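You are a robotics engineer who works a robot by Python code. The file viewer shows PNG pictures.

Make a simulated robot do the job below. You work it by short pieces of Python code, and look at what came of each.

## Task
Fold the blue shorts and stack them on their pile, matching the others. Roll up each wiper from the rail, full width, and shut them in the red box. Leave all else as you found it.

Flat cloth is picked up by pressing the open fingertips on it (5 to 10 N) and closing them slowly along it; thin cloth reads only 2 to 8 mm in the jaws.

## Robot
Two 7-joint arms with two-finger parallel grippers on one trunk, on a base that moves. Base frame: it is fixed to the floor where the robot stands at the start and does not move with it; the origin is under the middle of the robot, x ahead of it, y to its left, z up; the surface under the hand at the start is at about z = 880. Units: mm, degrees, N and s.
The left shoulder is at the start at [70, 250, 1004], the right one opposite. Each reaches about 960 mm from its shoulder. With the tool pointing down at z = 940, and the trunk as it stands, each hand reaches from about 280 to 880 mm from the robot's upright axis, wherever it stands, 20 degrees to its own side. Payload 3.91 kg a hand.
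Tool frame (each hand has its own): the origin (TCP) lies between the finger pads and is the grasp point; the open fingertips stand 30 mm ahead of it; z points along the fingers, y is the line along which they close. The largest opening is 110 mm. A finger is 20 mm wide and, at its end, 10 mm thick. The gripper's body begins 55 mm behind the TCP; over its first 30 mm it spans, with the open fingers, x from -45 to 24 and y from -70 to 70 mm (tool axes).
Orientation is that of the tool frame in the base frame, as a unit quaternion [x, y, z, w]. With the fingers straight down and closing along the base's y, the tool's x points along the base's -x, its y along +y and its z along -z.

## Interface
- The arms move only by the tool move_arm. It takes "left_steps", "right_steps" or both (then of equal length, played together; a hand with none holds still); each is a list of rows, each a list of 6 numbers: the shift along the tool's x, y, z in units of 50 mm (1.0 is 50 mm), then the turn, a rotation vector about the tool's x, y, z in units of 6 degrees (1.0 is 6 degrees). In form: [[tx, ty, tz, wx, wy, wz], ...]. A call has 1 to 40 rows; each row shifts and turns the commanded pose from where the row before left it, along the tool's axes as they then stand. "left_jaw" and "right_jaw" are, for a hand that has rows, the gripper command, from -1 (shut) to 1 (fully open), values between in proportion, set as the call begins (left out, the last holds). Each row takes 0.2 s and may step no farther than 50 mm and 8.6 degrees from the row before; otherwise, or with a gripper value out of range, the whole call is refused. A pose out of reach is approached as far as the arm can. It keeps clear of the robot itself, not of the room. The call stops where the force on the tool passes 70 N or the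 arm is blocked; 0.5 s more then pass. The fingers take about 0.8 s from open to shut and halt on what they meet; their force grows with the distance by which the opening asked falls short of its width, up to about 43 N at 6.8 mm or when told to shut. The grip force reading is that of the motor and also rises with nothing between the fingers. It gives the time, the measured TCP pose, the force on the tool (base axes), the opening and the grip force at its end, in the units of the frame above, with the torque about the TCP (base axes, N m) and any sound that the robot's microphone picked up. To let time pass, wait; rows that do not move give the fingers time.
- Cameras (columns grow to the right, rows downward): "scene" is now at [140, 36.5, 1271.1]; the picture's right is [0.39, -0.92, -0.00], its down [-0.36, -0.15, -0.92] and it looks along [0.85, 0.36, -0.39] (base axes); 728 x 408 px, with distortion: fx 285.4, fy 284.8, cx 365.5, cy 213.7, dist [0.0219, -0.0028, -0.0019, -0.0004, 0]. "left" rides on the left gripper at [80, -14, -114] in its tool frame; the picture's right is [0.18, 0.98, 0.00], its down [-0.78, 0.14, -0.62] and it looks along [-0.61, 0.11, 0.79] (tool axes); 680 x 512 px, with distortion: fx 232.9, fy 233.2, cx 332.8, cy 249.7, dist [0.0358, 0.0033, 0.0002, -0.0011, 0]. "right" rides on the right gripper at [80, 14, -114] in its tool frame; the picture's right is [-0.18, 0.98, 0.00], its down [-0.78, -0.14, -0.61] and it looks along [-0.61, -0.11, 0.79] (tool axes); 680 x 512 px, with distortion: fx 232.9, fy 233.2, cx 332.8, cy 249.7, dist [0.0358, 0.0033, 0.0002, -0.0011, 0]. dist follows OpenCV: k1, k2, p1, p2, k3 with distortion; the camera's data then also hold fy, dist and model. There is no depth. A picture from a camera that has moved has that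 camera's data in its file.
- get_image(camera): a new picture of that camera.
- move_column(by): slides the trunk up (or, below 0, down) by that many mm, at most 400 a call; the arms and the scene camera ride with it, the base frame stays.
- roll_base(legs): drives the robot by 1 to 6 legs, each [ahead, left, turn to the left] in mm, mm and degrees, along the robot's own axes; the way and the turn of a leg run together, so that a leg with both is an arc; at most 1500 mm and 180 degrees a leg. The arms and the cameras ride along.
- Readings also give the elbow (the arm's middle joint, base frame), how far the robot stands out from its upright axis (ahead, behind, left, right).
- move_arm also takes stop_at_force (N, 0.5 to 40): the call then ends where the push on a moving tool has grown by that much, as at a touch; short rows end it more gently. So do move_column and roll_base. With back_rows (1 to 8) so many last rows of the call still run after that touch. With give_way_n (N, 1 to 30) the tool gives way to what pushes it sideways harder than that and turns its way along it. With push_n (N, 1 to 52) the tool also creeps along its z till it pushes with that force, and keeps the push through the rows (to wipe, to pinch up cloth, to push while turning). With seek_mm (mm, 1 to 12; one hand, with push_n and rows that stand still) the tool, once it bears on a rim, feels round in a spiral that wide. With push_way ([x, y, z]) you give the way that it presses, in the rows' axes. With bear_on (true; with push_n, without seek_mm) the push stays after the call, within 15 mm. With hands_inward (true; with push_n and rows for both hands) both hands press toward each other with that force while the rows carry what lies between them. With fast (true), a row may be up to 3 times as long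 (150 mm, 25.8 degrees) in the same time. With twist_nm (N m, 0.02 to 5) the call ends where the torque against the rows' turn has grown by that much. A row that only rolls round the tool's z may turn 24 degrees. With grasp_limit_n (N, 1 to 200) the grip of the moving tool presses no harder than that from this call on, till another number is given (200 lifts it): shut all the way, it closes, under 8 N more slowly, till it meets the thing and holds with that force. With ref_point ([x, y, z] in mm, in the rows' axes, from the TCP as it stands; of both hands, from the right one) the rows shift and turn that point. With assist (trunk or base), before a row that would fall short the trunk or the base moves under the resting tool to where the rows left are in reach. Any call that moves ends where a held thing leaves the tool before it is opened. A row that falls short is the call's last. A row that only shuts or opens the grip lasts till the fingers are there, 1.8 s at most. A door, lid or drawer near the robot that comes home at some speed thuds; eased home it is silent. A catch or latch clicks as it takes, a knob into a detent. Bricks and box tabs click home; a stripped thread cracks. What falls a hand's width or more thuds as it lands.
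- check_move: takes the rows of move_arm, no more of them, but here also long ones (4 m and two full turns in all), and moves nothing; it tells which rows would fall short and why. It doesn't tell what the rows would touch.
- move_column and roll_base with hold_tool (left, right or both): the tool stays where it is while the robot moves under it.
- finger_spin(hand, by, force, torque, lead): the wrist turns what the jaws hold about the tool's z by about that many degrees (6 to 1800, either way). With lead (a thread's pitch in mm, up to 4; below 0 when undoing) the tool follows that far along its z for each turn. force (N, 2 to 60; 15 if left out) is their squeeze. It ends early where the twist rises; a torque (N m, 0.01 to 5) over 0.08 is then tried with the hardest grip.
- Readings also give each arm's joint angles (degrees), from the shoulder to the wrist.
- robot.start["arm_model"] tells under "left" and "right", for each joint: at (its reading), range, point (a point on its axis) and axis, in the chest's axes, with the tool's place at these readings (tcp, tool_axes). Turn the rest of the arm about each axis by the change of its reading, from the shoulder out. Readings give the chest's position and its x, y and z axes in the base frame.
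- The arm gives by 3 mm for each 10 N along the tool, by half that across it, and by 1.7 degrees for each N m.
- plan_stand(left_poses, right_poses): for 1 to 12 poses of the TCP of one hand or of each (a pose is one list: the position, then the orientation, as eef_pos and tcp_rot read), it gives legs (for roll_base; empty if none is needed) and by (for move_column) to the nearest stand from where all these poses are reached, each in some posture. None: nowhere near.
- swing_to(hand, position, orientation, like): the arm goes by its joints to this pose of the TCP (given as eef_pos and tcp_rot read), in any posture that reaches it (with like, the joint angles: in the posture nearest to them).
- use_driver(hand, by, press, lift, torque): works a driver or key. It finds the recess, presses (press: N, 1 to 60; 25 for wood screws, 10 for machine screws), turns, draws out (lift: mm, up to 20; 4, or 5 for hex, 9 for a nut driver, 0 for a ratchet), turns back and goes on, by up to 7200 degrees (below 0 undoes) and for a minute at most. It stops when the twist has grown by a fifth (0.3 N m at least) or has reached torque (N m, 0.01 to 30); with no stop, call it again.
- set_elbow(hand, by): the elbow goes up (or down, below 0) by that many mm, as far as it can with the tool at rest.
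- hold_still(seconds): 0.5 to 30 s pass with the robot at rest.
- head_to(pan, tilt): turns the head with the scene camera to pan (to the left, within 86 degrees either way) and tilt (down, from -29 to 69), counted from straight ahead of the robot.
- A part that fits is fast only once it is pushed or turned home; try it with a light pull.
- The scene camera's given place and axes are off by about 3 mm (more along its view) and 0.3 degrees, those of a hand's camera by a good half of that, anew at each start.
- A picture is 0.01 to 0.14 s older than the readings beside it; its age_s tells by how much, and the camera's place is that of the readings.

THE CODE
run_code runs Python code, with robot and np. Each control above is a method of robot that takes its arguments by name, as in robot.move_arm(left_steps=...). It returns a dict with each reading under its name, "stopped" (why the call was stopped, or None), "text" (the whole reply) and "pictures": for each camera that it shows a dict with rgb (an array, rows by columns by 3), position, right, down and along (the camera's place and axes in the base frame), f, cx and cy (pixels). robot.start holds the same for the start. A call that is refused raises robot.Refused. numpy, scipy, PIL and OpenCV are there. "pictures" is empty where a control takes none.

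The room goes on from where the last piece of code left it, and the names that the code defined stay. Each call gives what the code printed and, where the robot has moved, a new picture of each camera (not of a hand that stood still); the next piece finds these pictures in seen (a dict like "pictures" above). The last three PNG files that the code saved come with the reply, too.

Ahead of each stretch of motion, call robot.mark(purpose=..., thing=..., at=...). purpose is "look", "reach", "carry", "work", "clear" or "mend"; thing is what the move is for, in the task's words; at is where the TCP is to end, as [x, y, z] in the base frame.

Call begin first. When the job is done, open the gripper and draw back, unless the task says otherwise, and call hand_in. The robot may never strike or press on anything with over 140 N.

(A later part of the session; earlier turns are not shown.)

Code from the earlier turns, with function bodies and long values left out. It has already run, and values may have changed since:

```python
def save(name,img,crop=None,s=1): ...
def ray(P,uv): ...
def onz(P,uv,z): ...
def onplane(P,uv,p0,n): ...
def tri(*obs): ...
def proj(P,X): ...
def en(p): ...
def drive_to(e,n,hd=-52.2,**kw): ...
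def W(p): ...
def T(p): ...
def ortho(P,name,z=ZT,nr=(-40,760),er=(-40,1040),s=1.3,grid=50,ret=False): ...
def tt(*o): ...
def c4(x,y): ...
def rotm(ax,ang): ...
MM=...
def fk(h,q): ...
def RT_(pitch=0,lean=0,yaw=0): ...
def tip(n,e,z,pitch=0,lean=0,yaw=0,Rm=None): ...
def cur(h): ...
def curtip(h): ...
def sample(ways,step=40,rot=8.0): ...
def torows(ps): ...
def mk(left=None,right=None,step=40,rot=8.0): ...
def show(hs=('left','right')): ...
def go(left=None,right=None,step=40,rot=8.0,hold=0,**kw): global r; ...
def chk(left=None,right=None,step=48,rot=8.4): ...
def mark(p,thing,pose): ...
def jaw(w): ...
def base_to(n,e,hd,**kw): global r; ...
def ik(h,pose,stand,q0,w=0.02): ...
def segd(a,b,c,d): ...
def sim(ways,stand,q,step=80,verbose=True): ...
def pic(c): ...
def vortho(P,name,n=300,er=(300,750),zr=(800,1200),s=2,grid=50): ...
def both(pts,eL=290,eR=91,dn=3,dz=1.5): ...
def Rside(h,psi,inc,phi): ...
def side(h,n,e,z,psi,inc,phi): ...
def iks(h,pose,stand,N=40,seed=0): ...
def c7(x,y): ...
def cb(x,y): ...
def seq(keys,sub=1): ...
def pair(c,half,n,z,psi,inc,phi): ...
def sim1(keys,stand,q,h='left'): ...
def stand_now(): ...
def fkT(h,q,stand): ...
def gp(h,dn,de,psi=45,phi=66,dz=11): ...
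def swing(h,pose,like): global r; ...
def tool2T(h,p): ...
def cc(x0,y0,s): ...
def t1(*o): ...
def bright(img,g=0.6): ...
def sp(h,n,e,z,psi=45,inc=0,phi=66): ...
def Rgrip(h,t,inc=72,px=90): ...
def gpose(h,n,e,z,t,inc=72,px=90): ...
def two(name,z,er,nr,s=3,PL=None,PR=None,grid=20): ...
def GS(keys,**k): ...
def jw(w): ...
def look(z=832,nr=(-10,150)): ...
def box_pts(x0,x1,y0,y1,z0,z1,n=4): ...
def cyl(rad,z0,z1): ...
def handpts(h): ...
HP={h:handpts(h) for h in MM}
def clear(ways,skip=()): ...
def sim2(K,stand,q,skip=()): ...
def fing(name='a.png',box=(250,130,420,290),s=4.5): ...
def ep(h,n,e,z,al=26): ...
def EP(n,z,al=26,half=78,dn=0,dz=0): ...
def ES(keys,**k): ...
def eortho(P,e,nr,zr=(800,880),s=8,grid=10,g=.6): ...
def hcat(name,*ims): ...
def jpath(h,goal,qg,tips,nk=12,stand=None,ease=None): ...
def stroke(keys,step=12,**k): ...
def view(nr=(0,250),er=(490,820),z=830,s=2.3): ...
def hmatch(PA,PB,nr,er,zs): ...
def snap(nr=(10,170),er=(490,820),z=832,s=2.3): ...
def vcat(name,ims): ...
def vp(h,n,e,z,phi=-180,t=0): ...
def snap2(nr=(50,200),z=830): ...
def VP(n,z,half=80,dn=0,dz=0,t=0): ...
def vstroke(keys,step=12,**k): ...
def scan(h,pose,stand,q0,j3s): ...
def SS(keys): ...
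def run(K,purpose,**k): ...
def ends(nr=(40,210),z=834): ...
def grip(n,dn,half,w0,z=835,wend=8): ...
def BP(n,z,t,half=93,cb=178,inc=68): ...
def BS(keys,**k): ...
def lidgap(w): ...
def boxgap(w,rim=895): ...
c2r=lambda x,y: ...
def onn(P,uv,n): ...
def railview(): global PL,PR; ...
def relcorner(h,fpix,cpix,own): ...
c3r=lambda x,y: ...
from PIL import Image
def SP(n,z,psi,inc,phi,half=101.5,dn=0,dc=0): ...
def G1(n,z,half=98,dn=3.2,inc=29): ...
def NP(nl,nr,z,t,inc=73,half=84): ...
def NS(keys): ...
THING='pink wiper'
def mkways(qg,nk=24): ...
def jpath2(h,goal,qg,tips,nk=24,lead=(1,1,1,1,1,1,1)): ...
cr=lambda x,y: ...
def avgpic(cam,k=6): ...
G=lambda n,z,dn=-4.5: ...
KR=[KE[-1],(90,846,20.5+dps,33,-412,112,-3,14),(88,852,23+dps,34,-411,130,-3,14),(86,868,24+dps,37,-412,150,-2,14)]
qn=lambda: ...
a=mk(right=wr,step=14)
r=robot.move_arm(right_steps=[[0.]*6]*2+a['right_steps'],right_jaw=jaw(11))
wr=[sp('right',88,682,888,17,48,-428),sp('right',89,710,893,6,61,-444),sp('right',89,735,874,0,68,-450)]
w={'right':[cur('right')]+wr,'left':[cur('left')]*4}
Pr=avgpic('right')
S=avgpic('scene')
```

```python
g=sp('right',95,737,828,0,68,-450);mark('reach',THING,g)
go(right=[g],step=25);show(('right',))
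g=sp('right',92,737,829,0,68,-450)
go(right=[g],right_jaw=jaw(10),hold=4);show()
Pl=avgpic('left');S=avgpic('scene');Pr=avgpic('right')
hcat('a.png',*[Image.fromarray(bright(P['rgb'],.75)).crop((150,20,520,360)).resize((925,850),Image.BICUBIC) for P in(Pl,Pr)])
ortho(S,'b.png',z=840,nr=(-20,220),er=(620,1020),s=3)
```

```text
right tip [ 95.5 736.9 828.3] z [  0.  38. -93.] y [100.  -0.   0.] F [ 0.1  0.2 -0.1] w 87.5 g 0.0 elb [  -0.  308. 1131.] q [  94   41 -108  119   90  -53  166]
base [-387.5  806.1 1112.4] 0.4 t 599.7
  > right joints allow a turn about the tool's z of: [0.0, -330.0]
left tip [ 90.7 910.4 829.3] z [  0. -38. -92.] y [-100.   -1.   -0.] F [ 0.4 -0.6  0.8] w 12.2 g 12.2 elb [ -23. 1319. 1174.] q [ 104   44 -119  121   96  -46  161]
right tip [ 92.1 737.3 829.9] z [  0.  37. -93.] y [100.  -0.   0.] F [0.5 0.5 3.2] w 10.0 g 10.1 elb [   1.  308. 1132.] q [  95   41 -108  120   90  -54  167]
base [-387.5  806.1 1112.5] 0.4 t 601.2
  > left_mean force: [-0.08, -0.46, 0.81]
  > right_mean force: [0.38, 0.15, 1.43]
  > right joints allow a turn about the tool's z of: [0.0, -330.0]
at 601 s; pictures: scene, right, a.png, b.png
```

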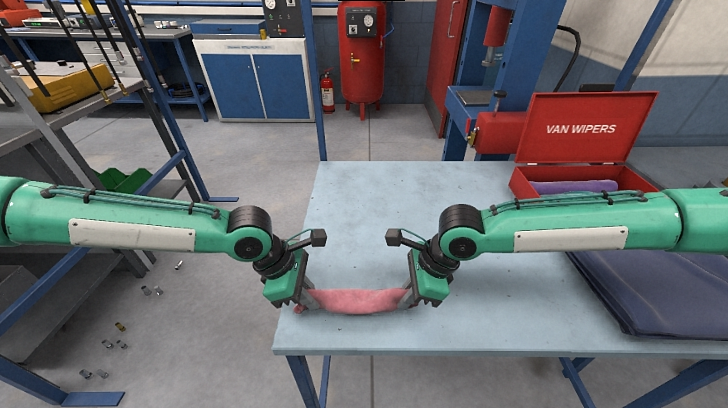

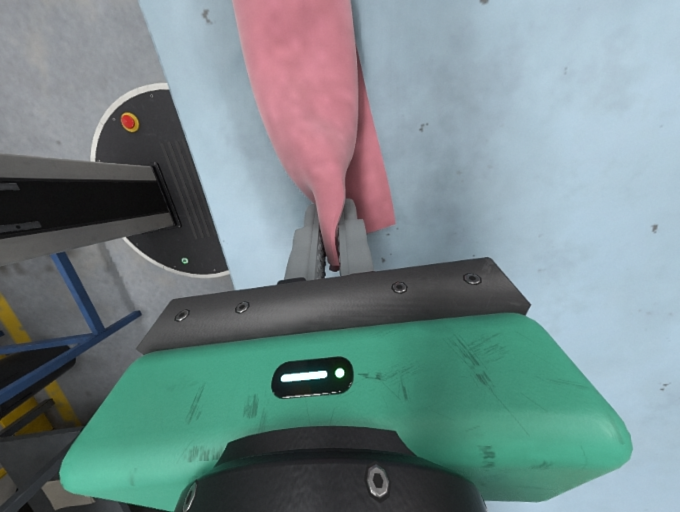

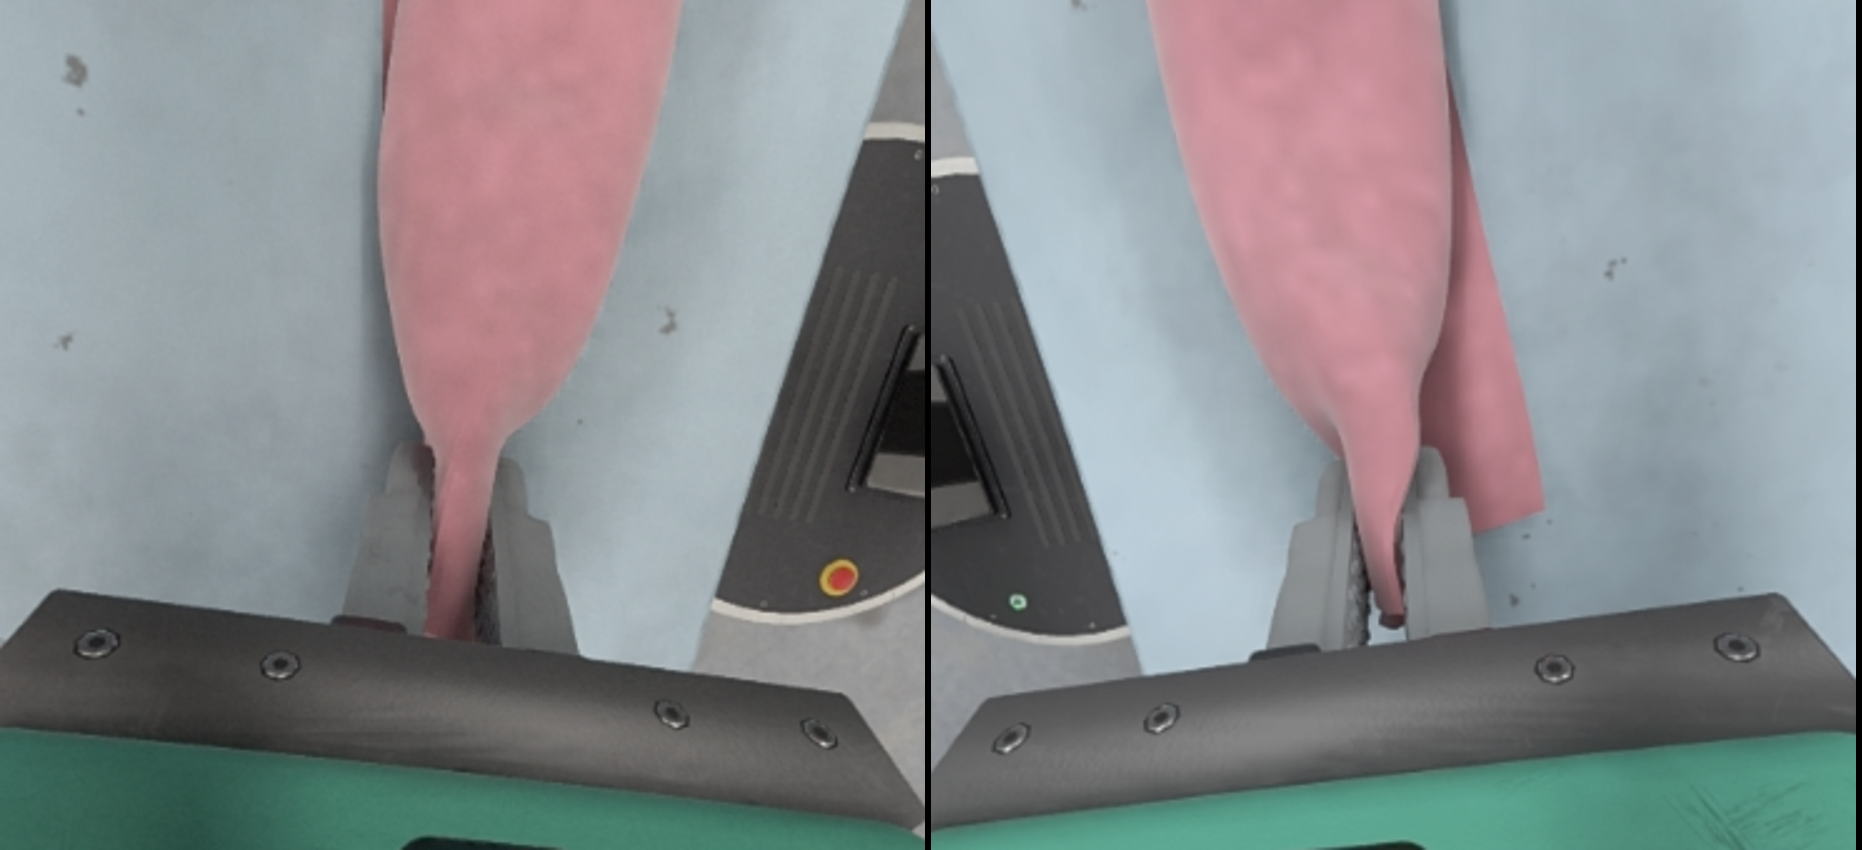

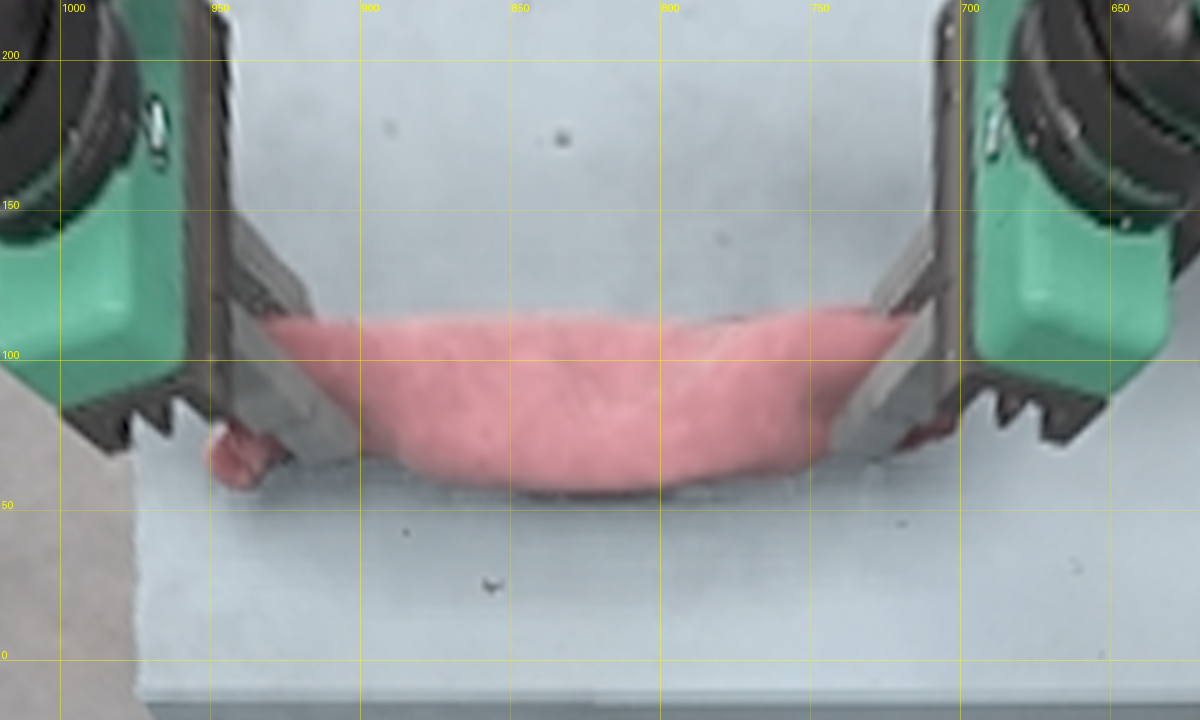

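```python
c=823.8
p1=SP(100,880,0,69,-450,86.5,0,0);p2=SP(125,945,0,70,-450,86.5,0,0)
w={h:[p1[h],p2[h]] for h in('left','right')}
ww={h:[cur(h)]+w[h] for h in w}
sim(ww,stand_now(),qn(),step=20);clear(ww)
print(MM['right']['rng'].round())
mark('carry',THING,w['left'][-1])
go(**w,step=22);show()
Pl=avgpic('left');S=avgpic('scene');Pr=avgpic('right')
hcat('a.png',*[Image.fromarray(bright(P['rgb'],.75)).crop((150,20,520,360)).resize((925,850),Image.BICUBIC) for P in(Pl,Pr)])
save('b.png',bright(S['rgb'],.8),(230,170,490,330),5)
```

```text
err 0.0 clear 91 ('left', array([ 112,   42, -112,  115,  112,  -60,  154]), array([ -33., 1313., 1225.])) ('right', array([ 104,   40, -101,  114,  105,  -65,  161]), array([  -1.,  315., 1186.]))
{'hands': 62}
[[ -66.  170.]
 [ -23.  147.]
 [-147.  147.]
 [   2.  144.]
 [-164.  164.]
 [-115.  115.]
 [-172.  172.]]
left tip [124.6 910.  945.5] z [  0. -34. -94.] y [-100.    0.   -0.] F [-0.1 -0.1 -0.3] w 12.2 g 11.3 elb [ -34. 1314. 1226.] q [ 113   43 -112  116  111  -60  155]
right tip [125.4 737.1 944.4] z [ -0.  34. -94.] y [100.   0.  -0.] F [-0.1  0.2 -0.3] w 10.0 g 1.6 elb [  -4.  314. 1187.] q [ 104   40 -100  114  105  -65  162]
base [-387.5  806.1 1113.6] 0.4 t 603.0
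  > left joints allow a turn about the tool's z of: [330.0, -40.0]
  > right joints allow a turn about the tool's z of: [10.0, -330.0]
at 603 s; pictures: scene, right, left, a.png, b.png
```

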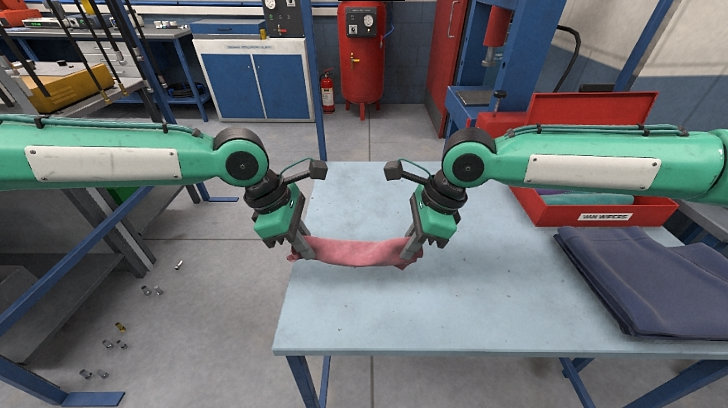

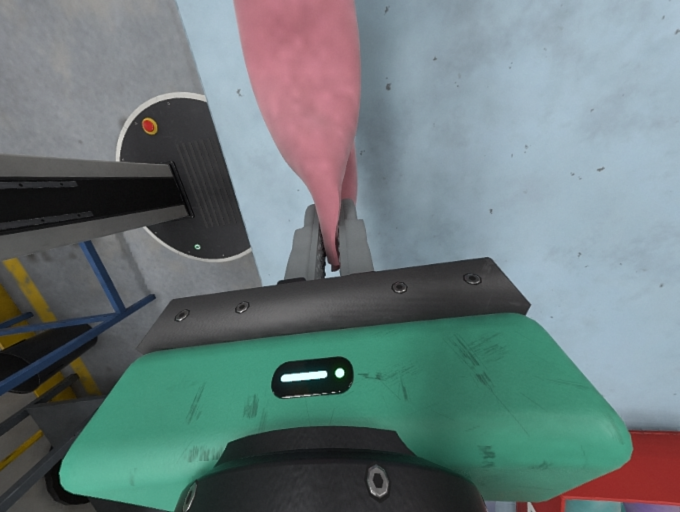

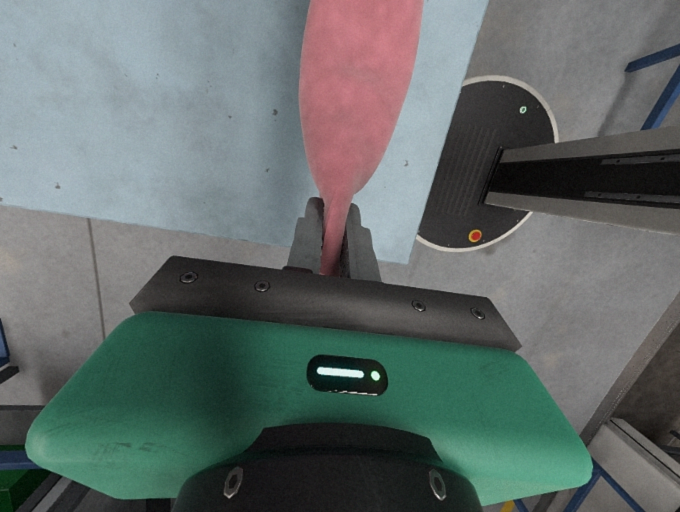

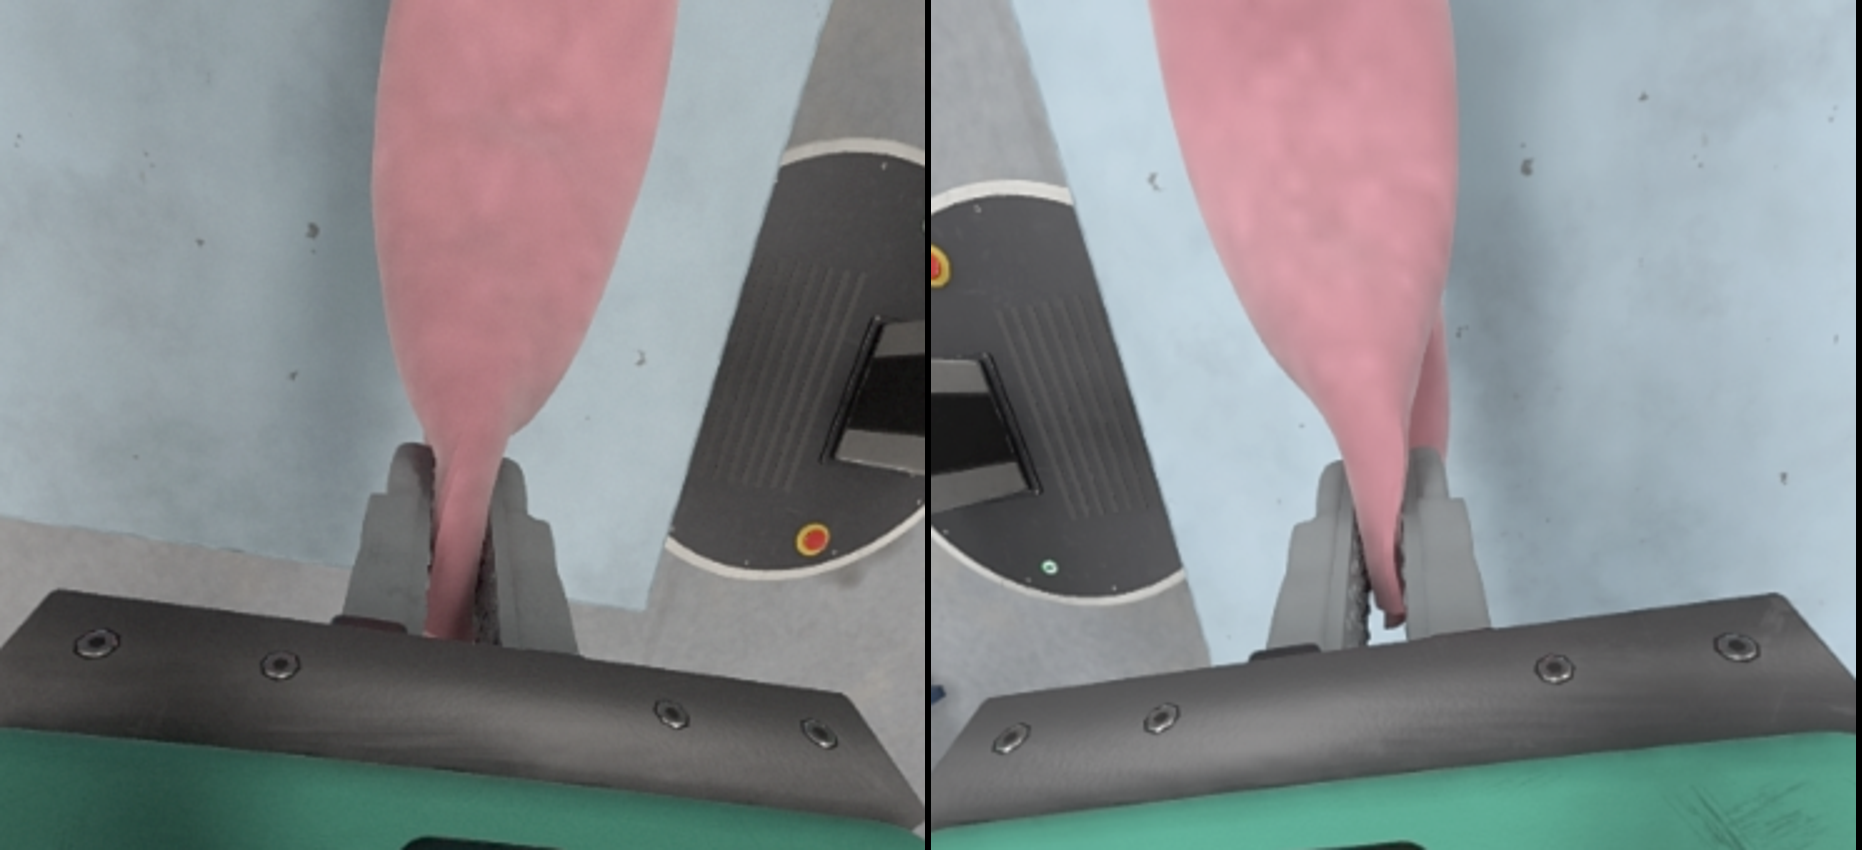

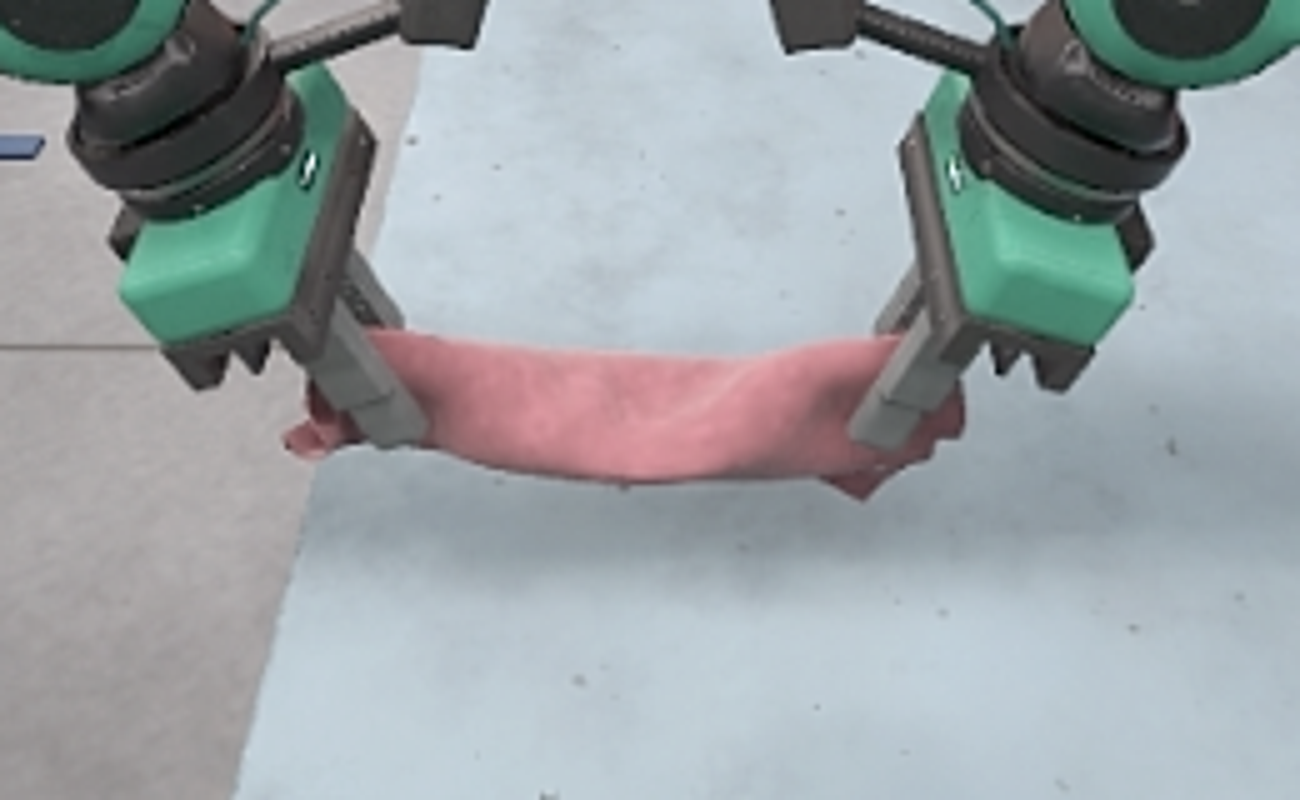

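```python
p2=SP(150,962,0,71,-450,86.5,0,0)
mark('carry',THING,p2['left'])
go(left=[p2['left']],right=[p2['right']],step=15,right_jaw=jaw(6));show()
assert r['right_finger_force']>4 and r['right_grip_width']>5
mark('carry',THING,sp('left',210,369,962,0,71,-450))
base_to(-328,265,0);show()
Pl=avgpic('left');S=avgpic('scene');Pr=avgpic('right')
save('b.png',bright(S['rgb'],.8),(200,60,620,360),3)
```

```text
left tip [149.4 910.  961.4] z [ -0. -32. -95.] y [-100.   -0.    0.] F [-0.  -0.2 -0.3] w 12.2 g 11.7 elb [ -27. 1303. 1232.] q [ 113   41 -110  110  114  -63  152]
right tip [150.4 736.8 961.5] z [  0.  33. -94.] y [100.   0.   0.] F [-0.   0.1 -0.3] w 7.3 g 14.1 elb [   1.  324. 1197.] q [ 106   38 -100  110  108  -67  158]
base [-387.5  806.1 1113.2] 0.4 t 604.1
  > left joints allow a turn about the tool's z of: [330.0, -40.0]
  > right joints allow a turn about the tool's z of: [40.0, -330.0]
leg [  57.6 -541.3   -0.4]
left tip [208.9 366.6 961.7] z [ -0. -32. -95.] y [-100.    1.    0.] F [ 0.  -0.3 -0.3] w 12.2 g 11.4 elb [  36.  761. 1232.] q [ 113   41 -110  110  114  -63  152]
right tip [207.5 193.1 962.1] z [  1.  33. -95.] y [100.  -1.   0.] F [-0.1  0.4 -0.2] w 7.3 g 14.7 elb [  55. -219. 1198.] q [ 106   38 -100  110  108  -68  159]
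base [-327.7  264.2 1112.8] -0.2 t 607.3
at 607 s; pictures: scene, right, left, b.png
```

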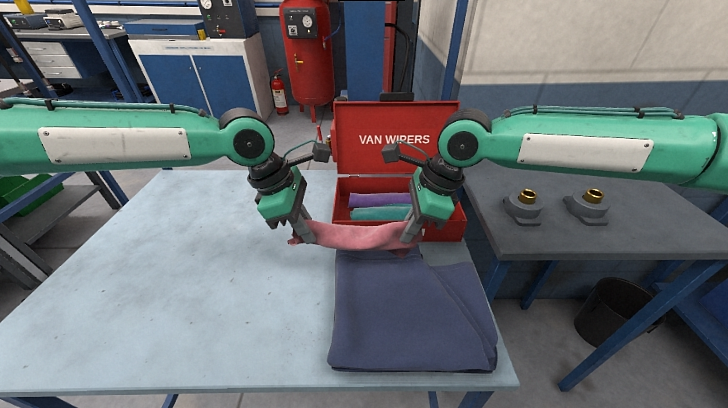

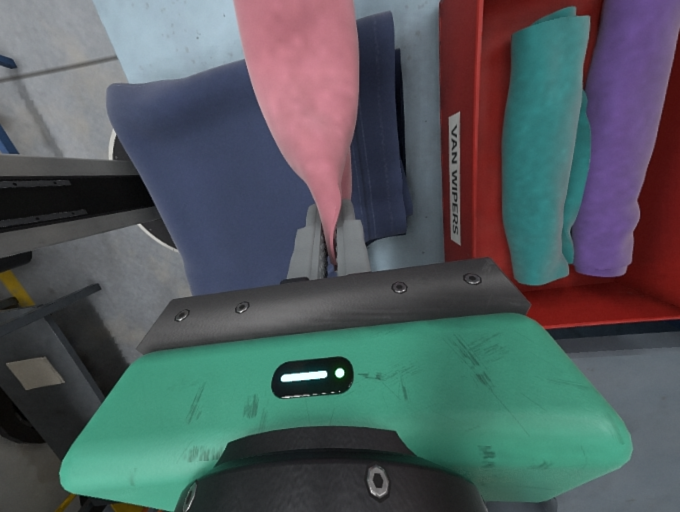

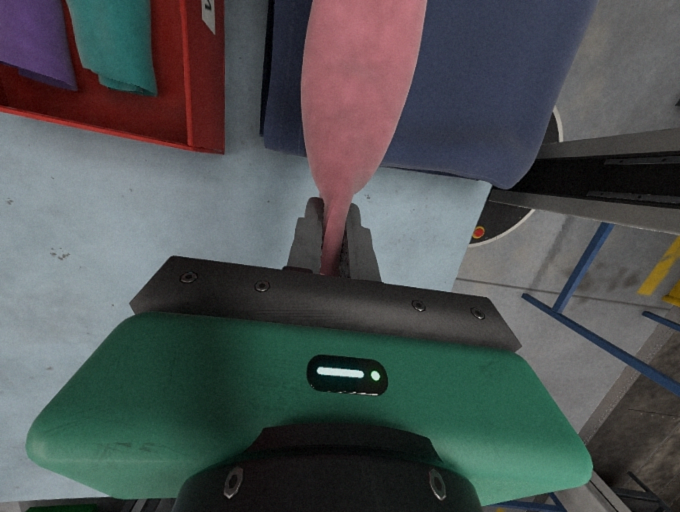

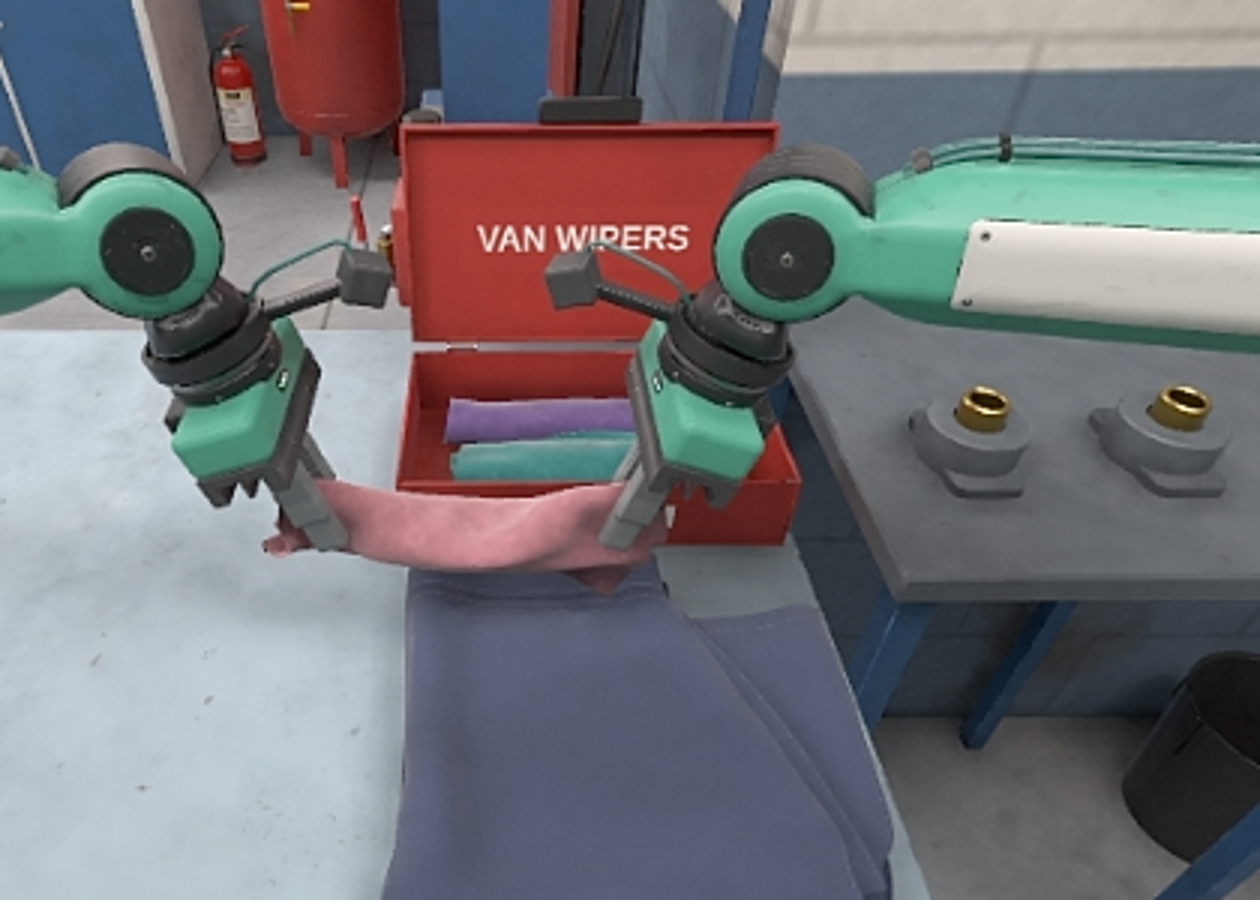

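```python
vcat('a.png',[ortho(P,None,z=894,nr=(300,560),er=(-10,370),s=2.2,grid=20,ret=True) for P in(Pl,Pr,S)])
vcat('b.png',[ortho(P,None,z=838,nr=(300,560),er=(-10,370),s=2.2,grid=20,ret=True) for P in(Pl,Pr,S)])
w1=BS([(300,966,-1)],inc=72,cb=235,half=86.5);w2=BS([(376,955,-2)],inc=74,cb=181,half=86.5)
w={h:w1[h]+w2[h] for h in w1};ww={h:[cur(h)]+w[h] for h in w}
q=sim(ww,stand_now(),qn(),step=30);clear(ww,skip=('lid',));print(lidgap(ww),boxgap(ww))
w3=BS([(376,955,-2),(376,874,-2),(368,836,0)],inc=75,cb=180,half=86.5)
sim(w3,stand_now(),q,step=30);clear(w3,skip=('lid','box'));print(lidgap(w3),boxgap(w3))
print(HP['left'].round())
```

```text
err 0.0 clear 78 ('left', array([ 105,   15, -108,   70,  117,  -69,  139]), array([ 123.,  602., 1208.])) ('right', array([ 101,   34, -100,   77,  111,  -76,  129]), array([  77., -195., 1174.]))
{'hands': 44}
116 130
err 0.0 clear 75 ('left', array([  96,   14, -112,   69,  114,  -62,  138]), array([ 135.,  593., 1149.])) ('right', array([  92,   34, -104,   76,  107,  -69,  129]), array([  85., -191., 1122.]))
{'pile': (40, 'right', 9, 10), 'hands': 34}
97 14
[[ -24.  -72. -125.]
 [ -24.  -72. -102.]
 [ -24.  -72.  -78.]
 [ -24.  -72.  -55.]
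 [ -24.  -24. -125.]
 [ -24.  -24. -102.]
 [ -24.  -24.  -78.]
 [ -24.  -24.  -55.]
 [ -24.   24. -125.]
 [ -24.   24. -102.]
 [ -24.   24.  -78.]
 [ -24.   24.  -55.]
 [ -24.   72. -125.]
 [ -24.   72. -102.]
 [ -24.   72.  -78.]
 [ -24.   72.  -55.]
 [  -8.  -72. -125.]
 [  -8.  -72. -102.]
 [  -8.  -72.  -78.]
 [  -8.  -72.  -55.]
 [  -8.  -24. -125.]
 [  -8.  -24. -102.]
 [  -8.  -24.  -78.]
 [  -8.  -24.  -55.]
 [  -8.   24. -125.]
 [  -8.   24. -102.]
 [  -8.   24.  -78.]
 [  -8.   24.  -55.]
 [  -8.   72. -125.]
 [  -8.   72. -102.]
 [  -8.   72.  -78.]
 [  -8.   72.  -55.]
 [   8.  -72. -125.]
 [   8.  -72. -102.]
 [   8.  -72.  -78.]
 [   8.  -72.  -55.]
 [   8.  -24. -125.]
 [   8.  -24. -102.]
 [   8.  -24.  -78.]
 [   8.  -24.  -55.]
 [   8.   24. -125.]
 [   8.   24. -102.]
 [   8.   24.  -78.]
 [   8.   24.  -55.]
 [   8.   72. -125.]
 [   8.   72. -102.]
 [   8.   72.  -78.]
 [   8.   72.  -55.]
 [  24.  -72. -125.]
 [  24.  -72. -102.]
 [  24.  -72.  -78.]
 [  24.  -72.  -55.]
 [  24.  -24. -125.]
 [  24.  -24. -102.]
 [  24.  -24.  -78.]
 [  24.  -24.  -55.]
 [  24.   24. -125.]
 [  24.   24. -102.]
 [  24.   24.  -78.]
 [  24.   24.  -55.]
 [  24.   72. -125.]
 [  24.   72. -102.]
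 [  24.   72.  -78.]
 [  24.   72.  -55.]
 [ -48.  -40. -120.]
 [ -48.  -40.  -99.]
 [ -48.  -40.  -79.]
 [ -48.  -40.  -58.]
 [ -48.  -13. -120.]
 [ -48.  -13.  -99.]
 [ -48.  -13.  -79.]
 [ -48.  -13.  -58.]
 [ -48.   13. -120.]
 [ -48.   13.  -99.]
 [ -48.   13.  -79.]
 [ -48.   13.  -58.]
 [ -48.   40. -120.]
 [ -48.   40.  -99.]
 [ -48.   40.  -79.]
 [ -48.   40.  -58.]
 [ -40.  -40. -120.]
 [ -40.  -40.  -99.]
 [ -40.  -40.  -79.]
 [ -40.  -40.  -58.]
 [ -40.  -13. -120.]
 [ -40.  -13.  -99.]
 [ -40.  -13.  -79.]
 [ -40.  -13.  -58.]
 [ -40.   13. -120.]
 [ -40.   13.  -99.]
 [ -40.   13.  -79.]
 [ -40.   13.  -58.]
 [ -40.   40. -120.]
 [ -40.   40.  -99.]
 [ -40.   40.  -79.]
 [ -40.   40.  -58.]
 [ -32.  -40. -120.]
 [ -32.  -40.  -99.]
 [ -32.  -40.  -79.]
 [ -32.  -40.  -58.]
 [ -32.  -13. -120.]
 [ -32.  -13.  -99.]
 [ -32.  -13.  -79.]
 [ -32.  -13.  -58.]
 [ -32.   13. -120.]
 [ -32.   13.  -99.]
 [ -32.   13.  -79.]
 [ -32.   13.  -58.]
 [ -32.   40. -120.]
 [ -32.   40.  -99.]
 [ -32.   40.  -79.]
 [ -32.   40.  -58.]
 [ -24.  -40. -120.]
 [ -24.  -40.  -99.]
 [ -24.  -40.  -79.]
 [ -24.  -40.  -58.]
 [ -24.  -13. -120.]
 [ -24.  -13.  -99.]
 [ -24.  -13.  -79.]
 [ -24.  -13.  -58.]
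 [ -24.   13. -120.]
 [ -24.   13.  -99.]
 [ -24.   13.  -79.]
 [ -24.   13.  -58.]
 [ -24.   40. -120.]
 [ -24.   40.  -99.]
 [ -24.   40.  -79.]
 [ -24.   40.  -58.]
 [  46.    0. -165.]
 [  46.    0. -142.]
 [  46.    0. -120.]
 [  42.   19. -165.]
 [  42.   19. -142.]
 [  42.   19. -120.]
 [  31.   34. -165.]
 [  31.   34. -142.]
 [  31.   34. -120.]
 [  14.   44. -165.]
 [  14.   44. -142.]
 [  14.   44. -120.]
 [  -5.   46. -165.]
 [  -5.   46. -142.]
 [  -5.   46. -120.]
 [ -23.   40. -165.]
 [ -23.   40. -142.]
 [ -23.   40. -120.]
 [ -37.   27. -165.]
 [ -37.   27. -142.]
 [ -37.   27. -120.]
 [ -45.   10. -165.]
 [ -45.   10. -142.]
 [ -45.   10. -120.]
 [ -45.   -9. -165.]
 [ -45.   -9. -142.]
 [ -45.   -9. -120.]
 [ -37.  -27. -165.]
 [ -37.  -27. -142.]
 [ -37.  -27. -120.]
 [ -23.  -40. -165.]
 [ -23.  -40. -142.]
 [ -23.  -40. -120.]
 [  -5.  -46. -165.]
 [  -5.  -46. -142.]
 [  -5.  -46. -120.]
 [  14.  -44. -165.]
 [  14.  -44. -142.]
 [  14.  -44. -120.]
 [  31.  -34. -165.]
 [  31.  -34. -142.]
 [  31.  -34. -120.]
 [  42.  -19. -165.]
 [  42.  -19. -142.]
 [  42.  -19. -120.]
 [  46.   -0. -165.]
 [  46.   -0. -142.]
 [  46.   -0. -120.]
 [  62.    0. -235.]
 [  62.    0. -200.]
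 [  62.    0. -165.]
 [  57.   25. -235.]
 [  57.   25. -200.]
 [  57.   25. -165.]
 [  42.   46. -235.]
 [  42.   46. -200.]
 [  42.   46. -165.]
 [  19.   59. -235.]
 [  19.   59. -200.]
 [  19.   59. -165.]
 [  -6.   62. -235.]
 [  -6.   62. -200.]
 [  -6.   62. -165.]
 [ -31.   54. -235.]
 [ -31.   54. -200.]
 [ -31.   54. -165.]
 [ -50.   37. -235.]
 [ -50.   37. -200.]
 [ -50.   37. -165.]
 [ -61.   13. -235.]
 [ -61.   13. -200.]
 [ -61.   13. -165.]
 [ -61.  -13. -235.]
 [ -61.  -13. -200.]
 [ -61.  -13. -165.]
 [ -50.  -36. -235.]
 [ -50.  -36. -200.]
 [ -50.  -36. -165.]
 [ -31.  -54. -235.]
 [ -31.  -54. -200.]
 [ -31.  -54. -165.]
 [  -7.  -62. -235.]
 [  -7.  -62. -200.]
 [  -7.  -62. -165.]
 [  19.  -59. -235.]
 [  19.  -59. -200.]
 [  19.  -59. -165.]
 [  41.  -46. -235.]
 [  41.  -46. -200.]
 [  41.  -46. -165.]
 [  57.  -25. -235.]
 [  57.  -25. -200.]
 [  57.  -25. -165.]
 [  62.   -0. -235.]
 [  62.   -0. -200.]
 [  62.   -0. -165.]
 [  68.  -32. -145.]
 [  68.  -32. -125.]
 [  68.  -32. -105.]
 [  68.  -14. -145.]
 [  68.  -14. -125.]
 [  68.  -14. -105.]
 [  68.    4. -145.]
 [  68.    4. -125.]
 [  68.    4. -105.]
 [  88.  -32. -145.]
 [  88.  -32. -125.]
 [  88.  -32. -105.]
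 [  88.  -14. -145.]
 [  88.  -14. -125.]
 [  88.  -14. -105.]
 [  88.    4. -145.]
 [  88.    4. -125.]
 [  88.    4. -105.]
 [ 108.  -32. -145.]
 [ 108.  -32. -125.]
 [ 108.  -32. -105.]
 [ 108.  -14. -145.]
 [ 108.  -14. -125.]
 [ 108.  -14. -105.]
 [ 108.    4. -145.]
 [ 108.    4. -125.]
 [ 108.    4. -105.]]
at 607 s; pictures: a.png, b.png
```

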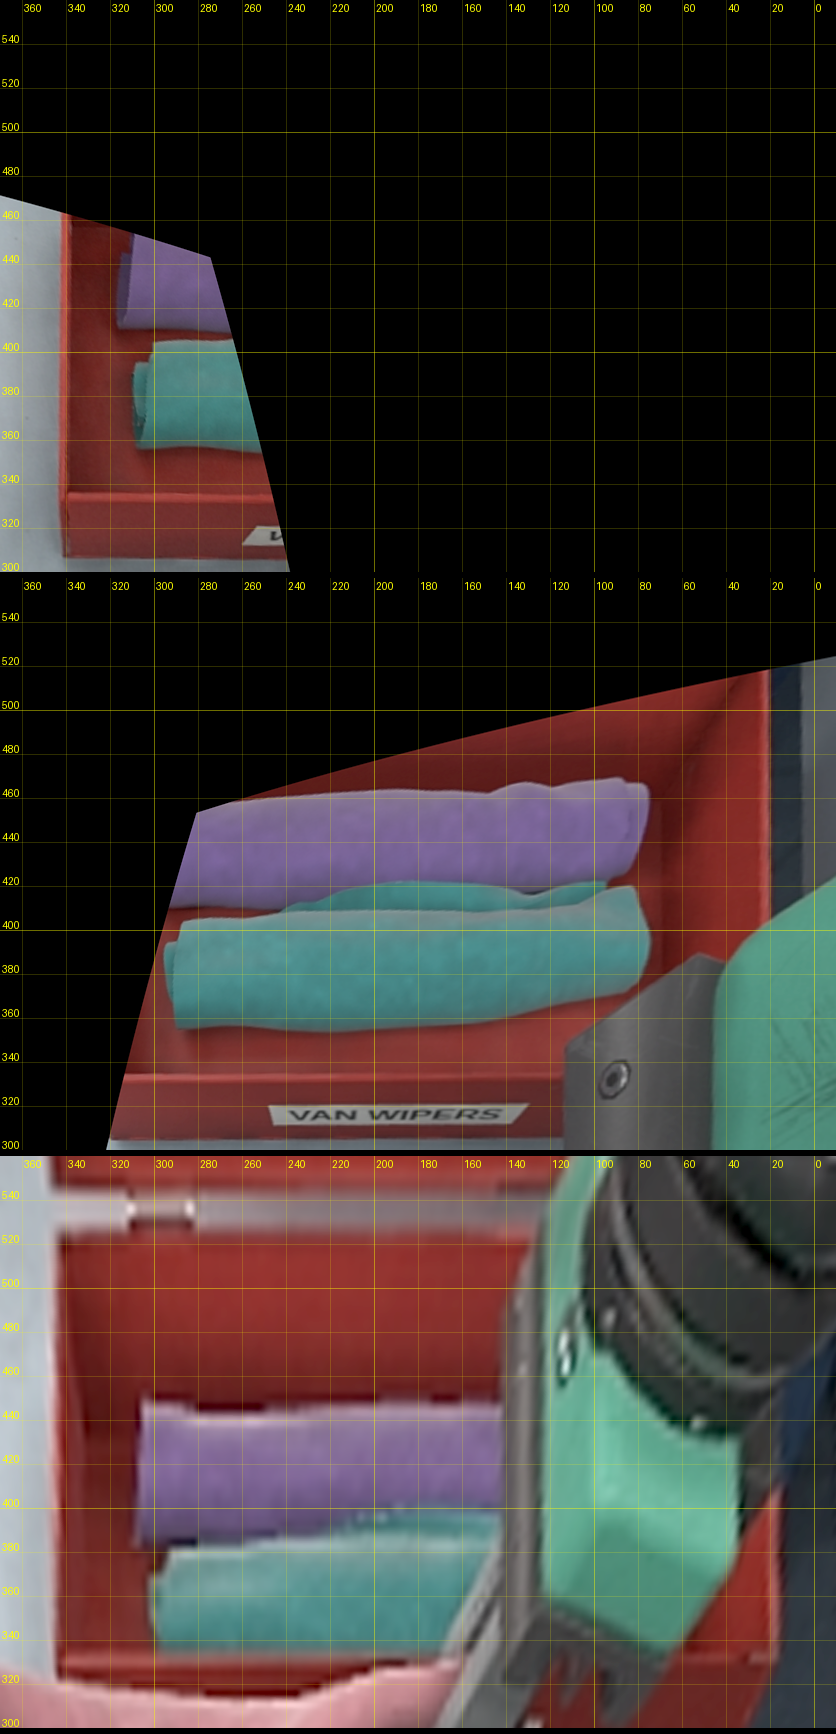

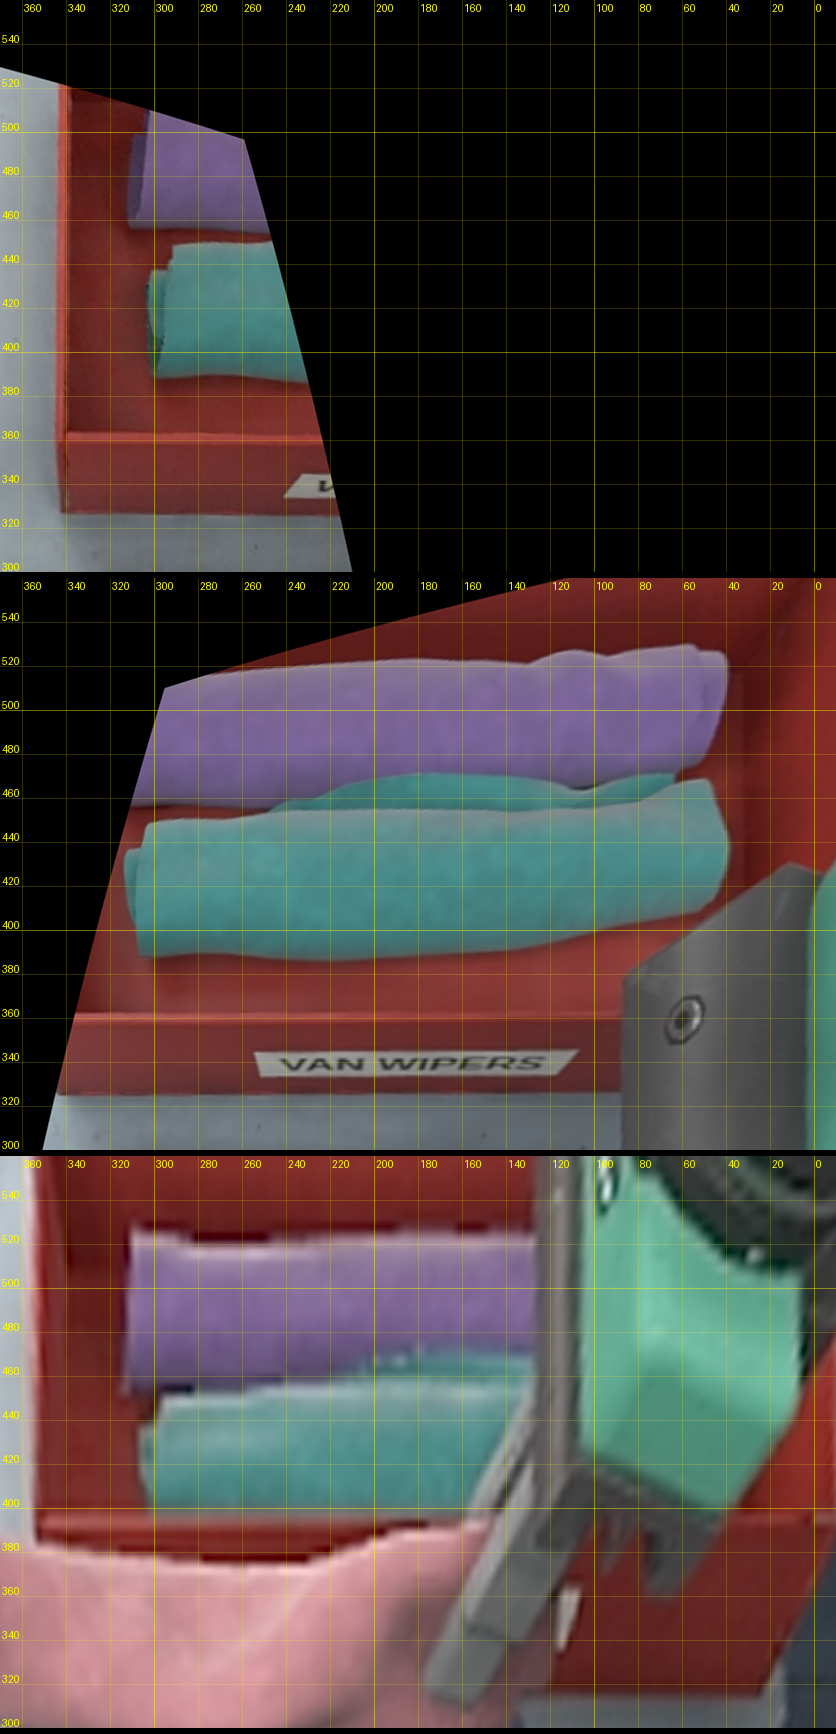

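```python
w1=BS([(300,966,1)],inc=72,cb=235,half=86.5);w2=BS([(374,945,3)],inc=74,cb=178,half=86.5)
w={h:w1[h]+w2[h] for h in w1};ww={h:[cur(h)]+w[h] for h in w}
q=sim(ww,stand_now(),qn(),step=30);clear(ww,skip=('lid',));print(lidgap(ww),boxgap(ww))
mark('carry',THING,w['left'][-1]);go(**w,step=28);show()
Pl=avgpic('left');S=avgpic('scene');Pr=avgpic('right')
save('b.png',bright(S['rgb'],.8),(280,70,520,270),5)
vcat('a.png',[ortho(P,None,z=935,nr=(300,460),er=(-10,370),s=3,grid=20,ret=True) for P in(Pl,Pr)])
```

```text
err 0.0 clear 78 ('left', array([ 103,   14, -107,   65,  121,  -73,  136]), array([ 128.,  589., 1196.])) ('right', array([  99,   33, -100,   73,  114,  -80,  128]), array([  84., -185., 1168.]))
{'hands': 44}
108 119
left tip [373.8 263.  945.1] z [ -6. -28. -96.] y [-100.    0.    6.] F [ 0.1 -0.5 -0.1] w 12.2 g 11.6 elb [ 127.  594. 1196.] q [ 103   14 -106   66  120  -73  137]
right tip [373.4  90.5 944.5] z [ -5.  28. -96.] y [100.   0.  -5.] F [ 0.1  0.7 -0.3] w 7.3 g 14.3 elb [  80. -190. 1167.] q [ 99  33 -99  74 113 -80 128]
base [-327.7  264.4 1113.2] -0.2 t 609.4
  > left joints allow a turn about the tool's z of: [310.0, -40.0]
  > right joints allow a turn about the tool's z of: [60.0, -300.0]
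at 610 s; pictures: scene, right, left, b.png, a.png
```

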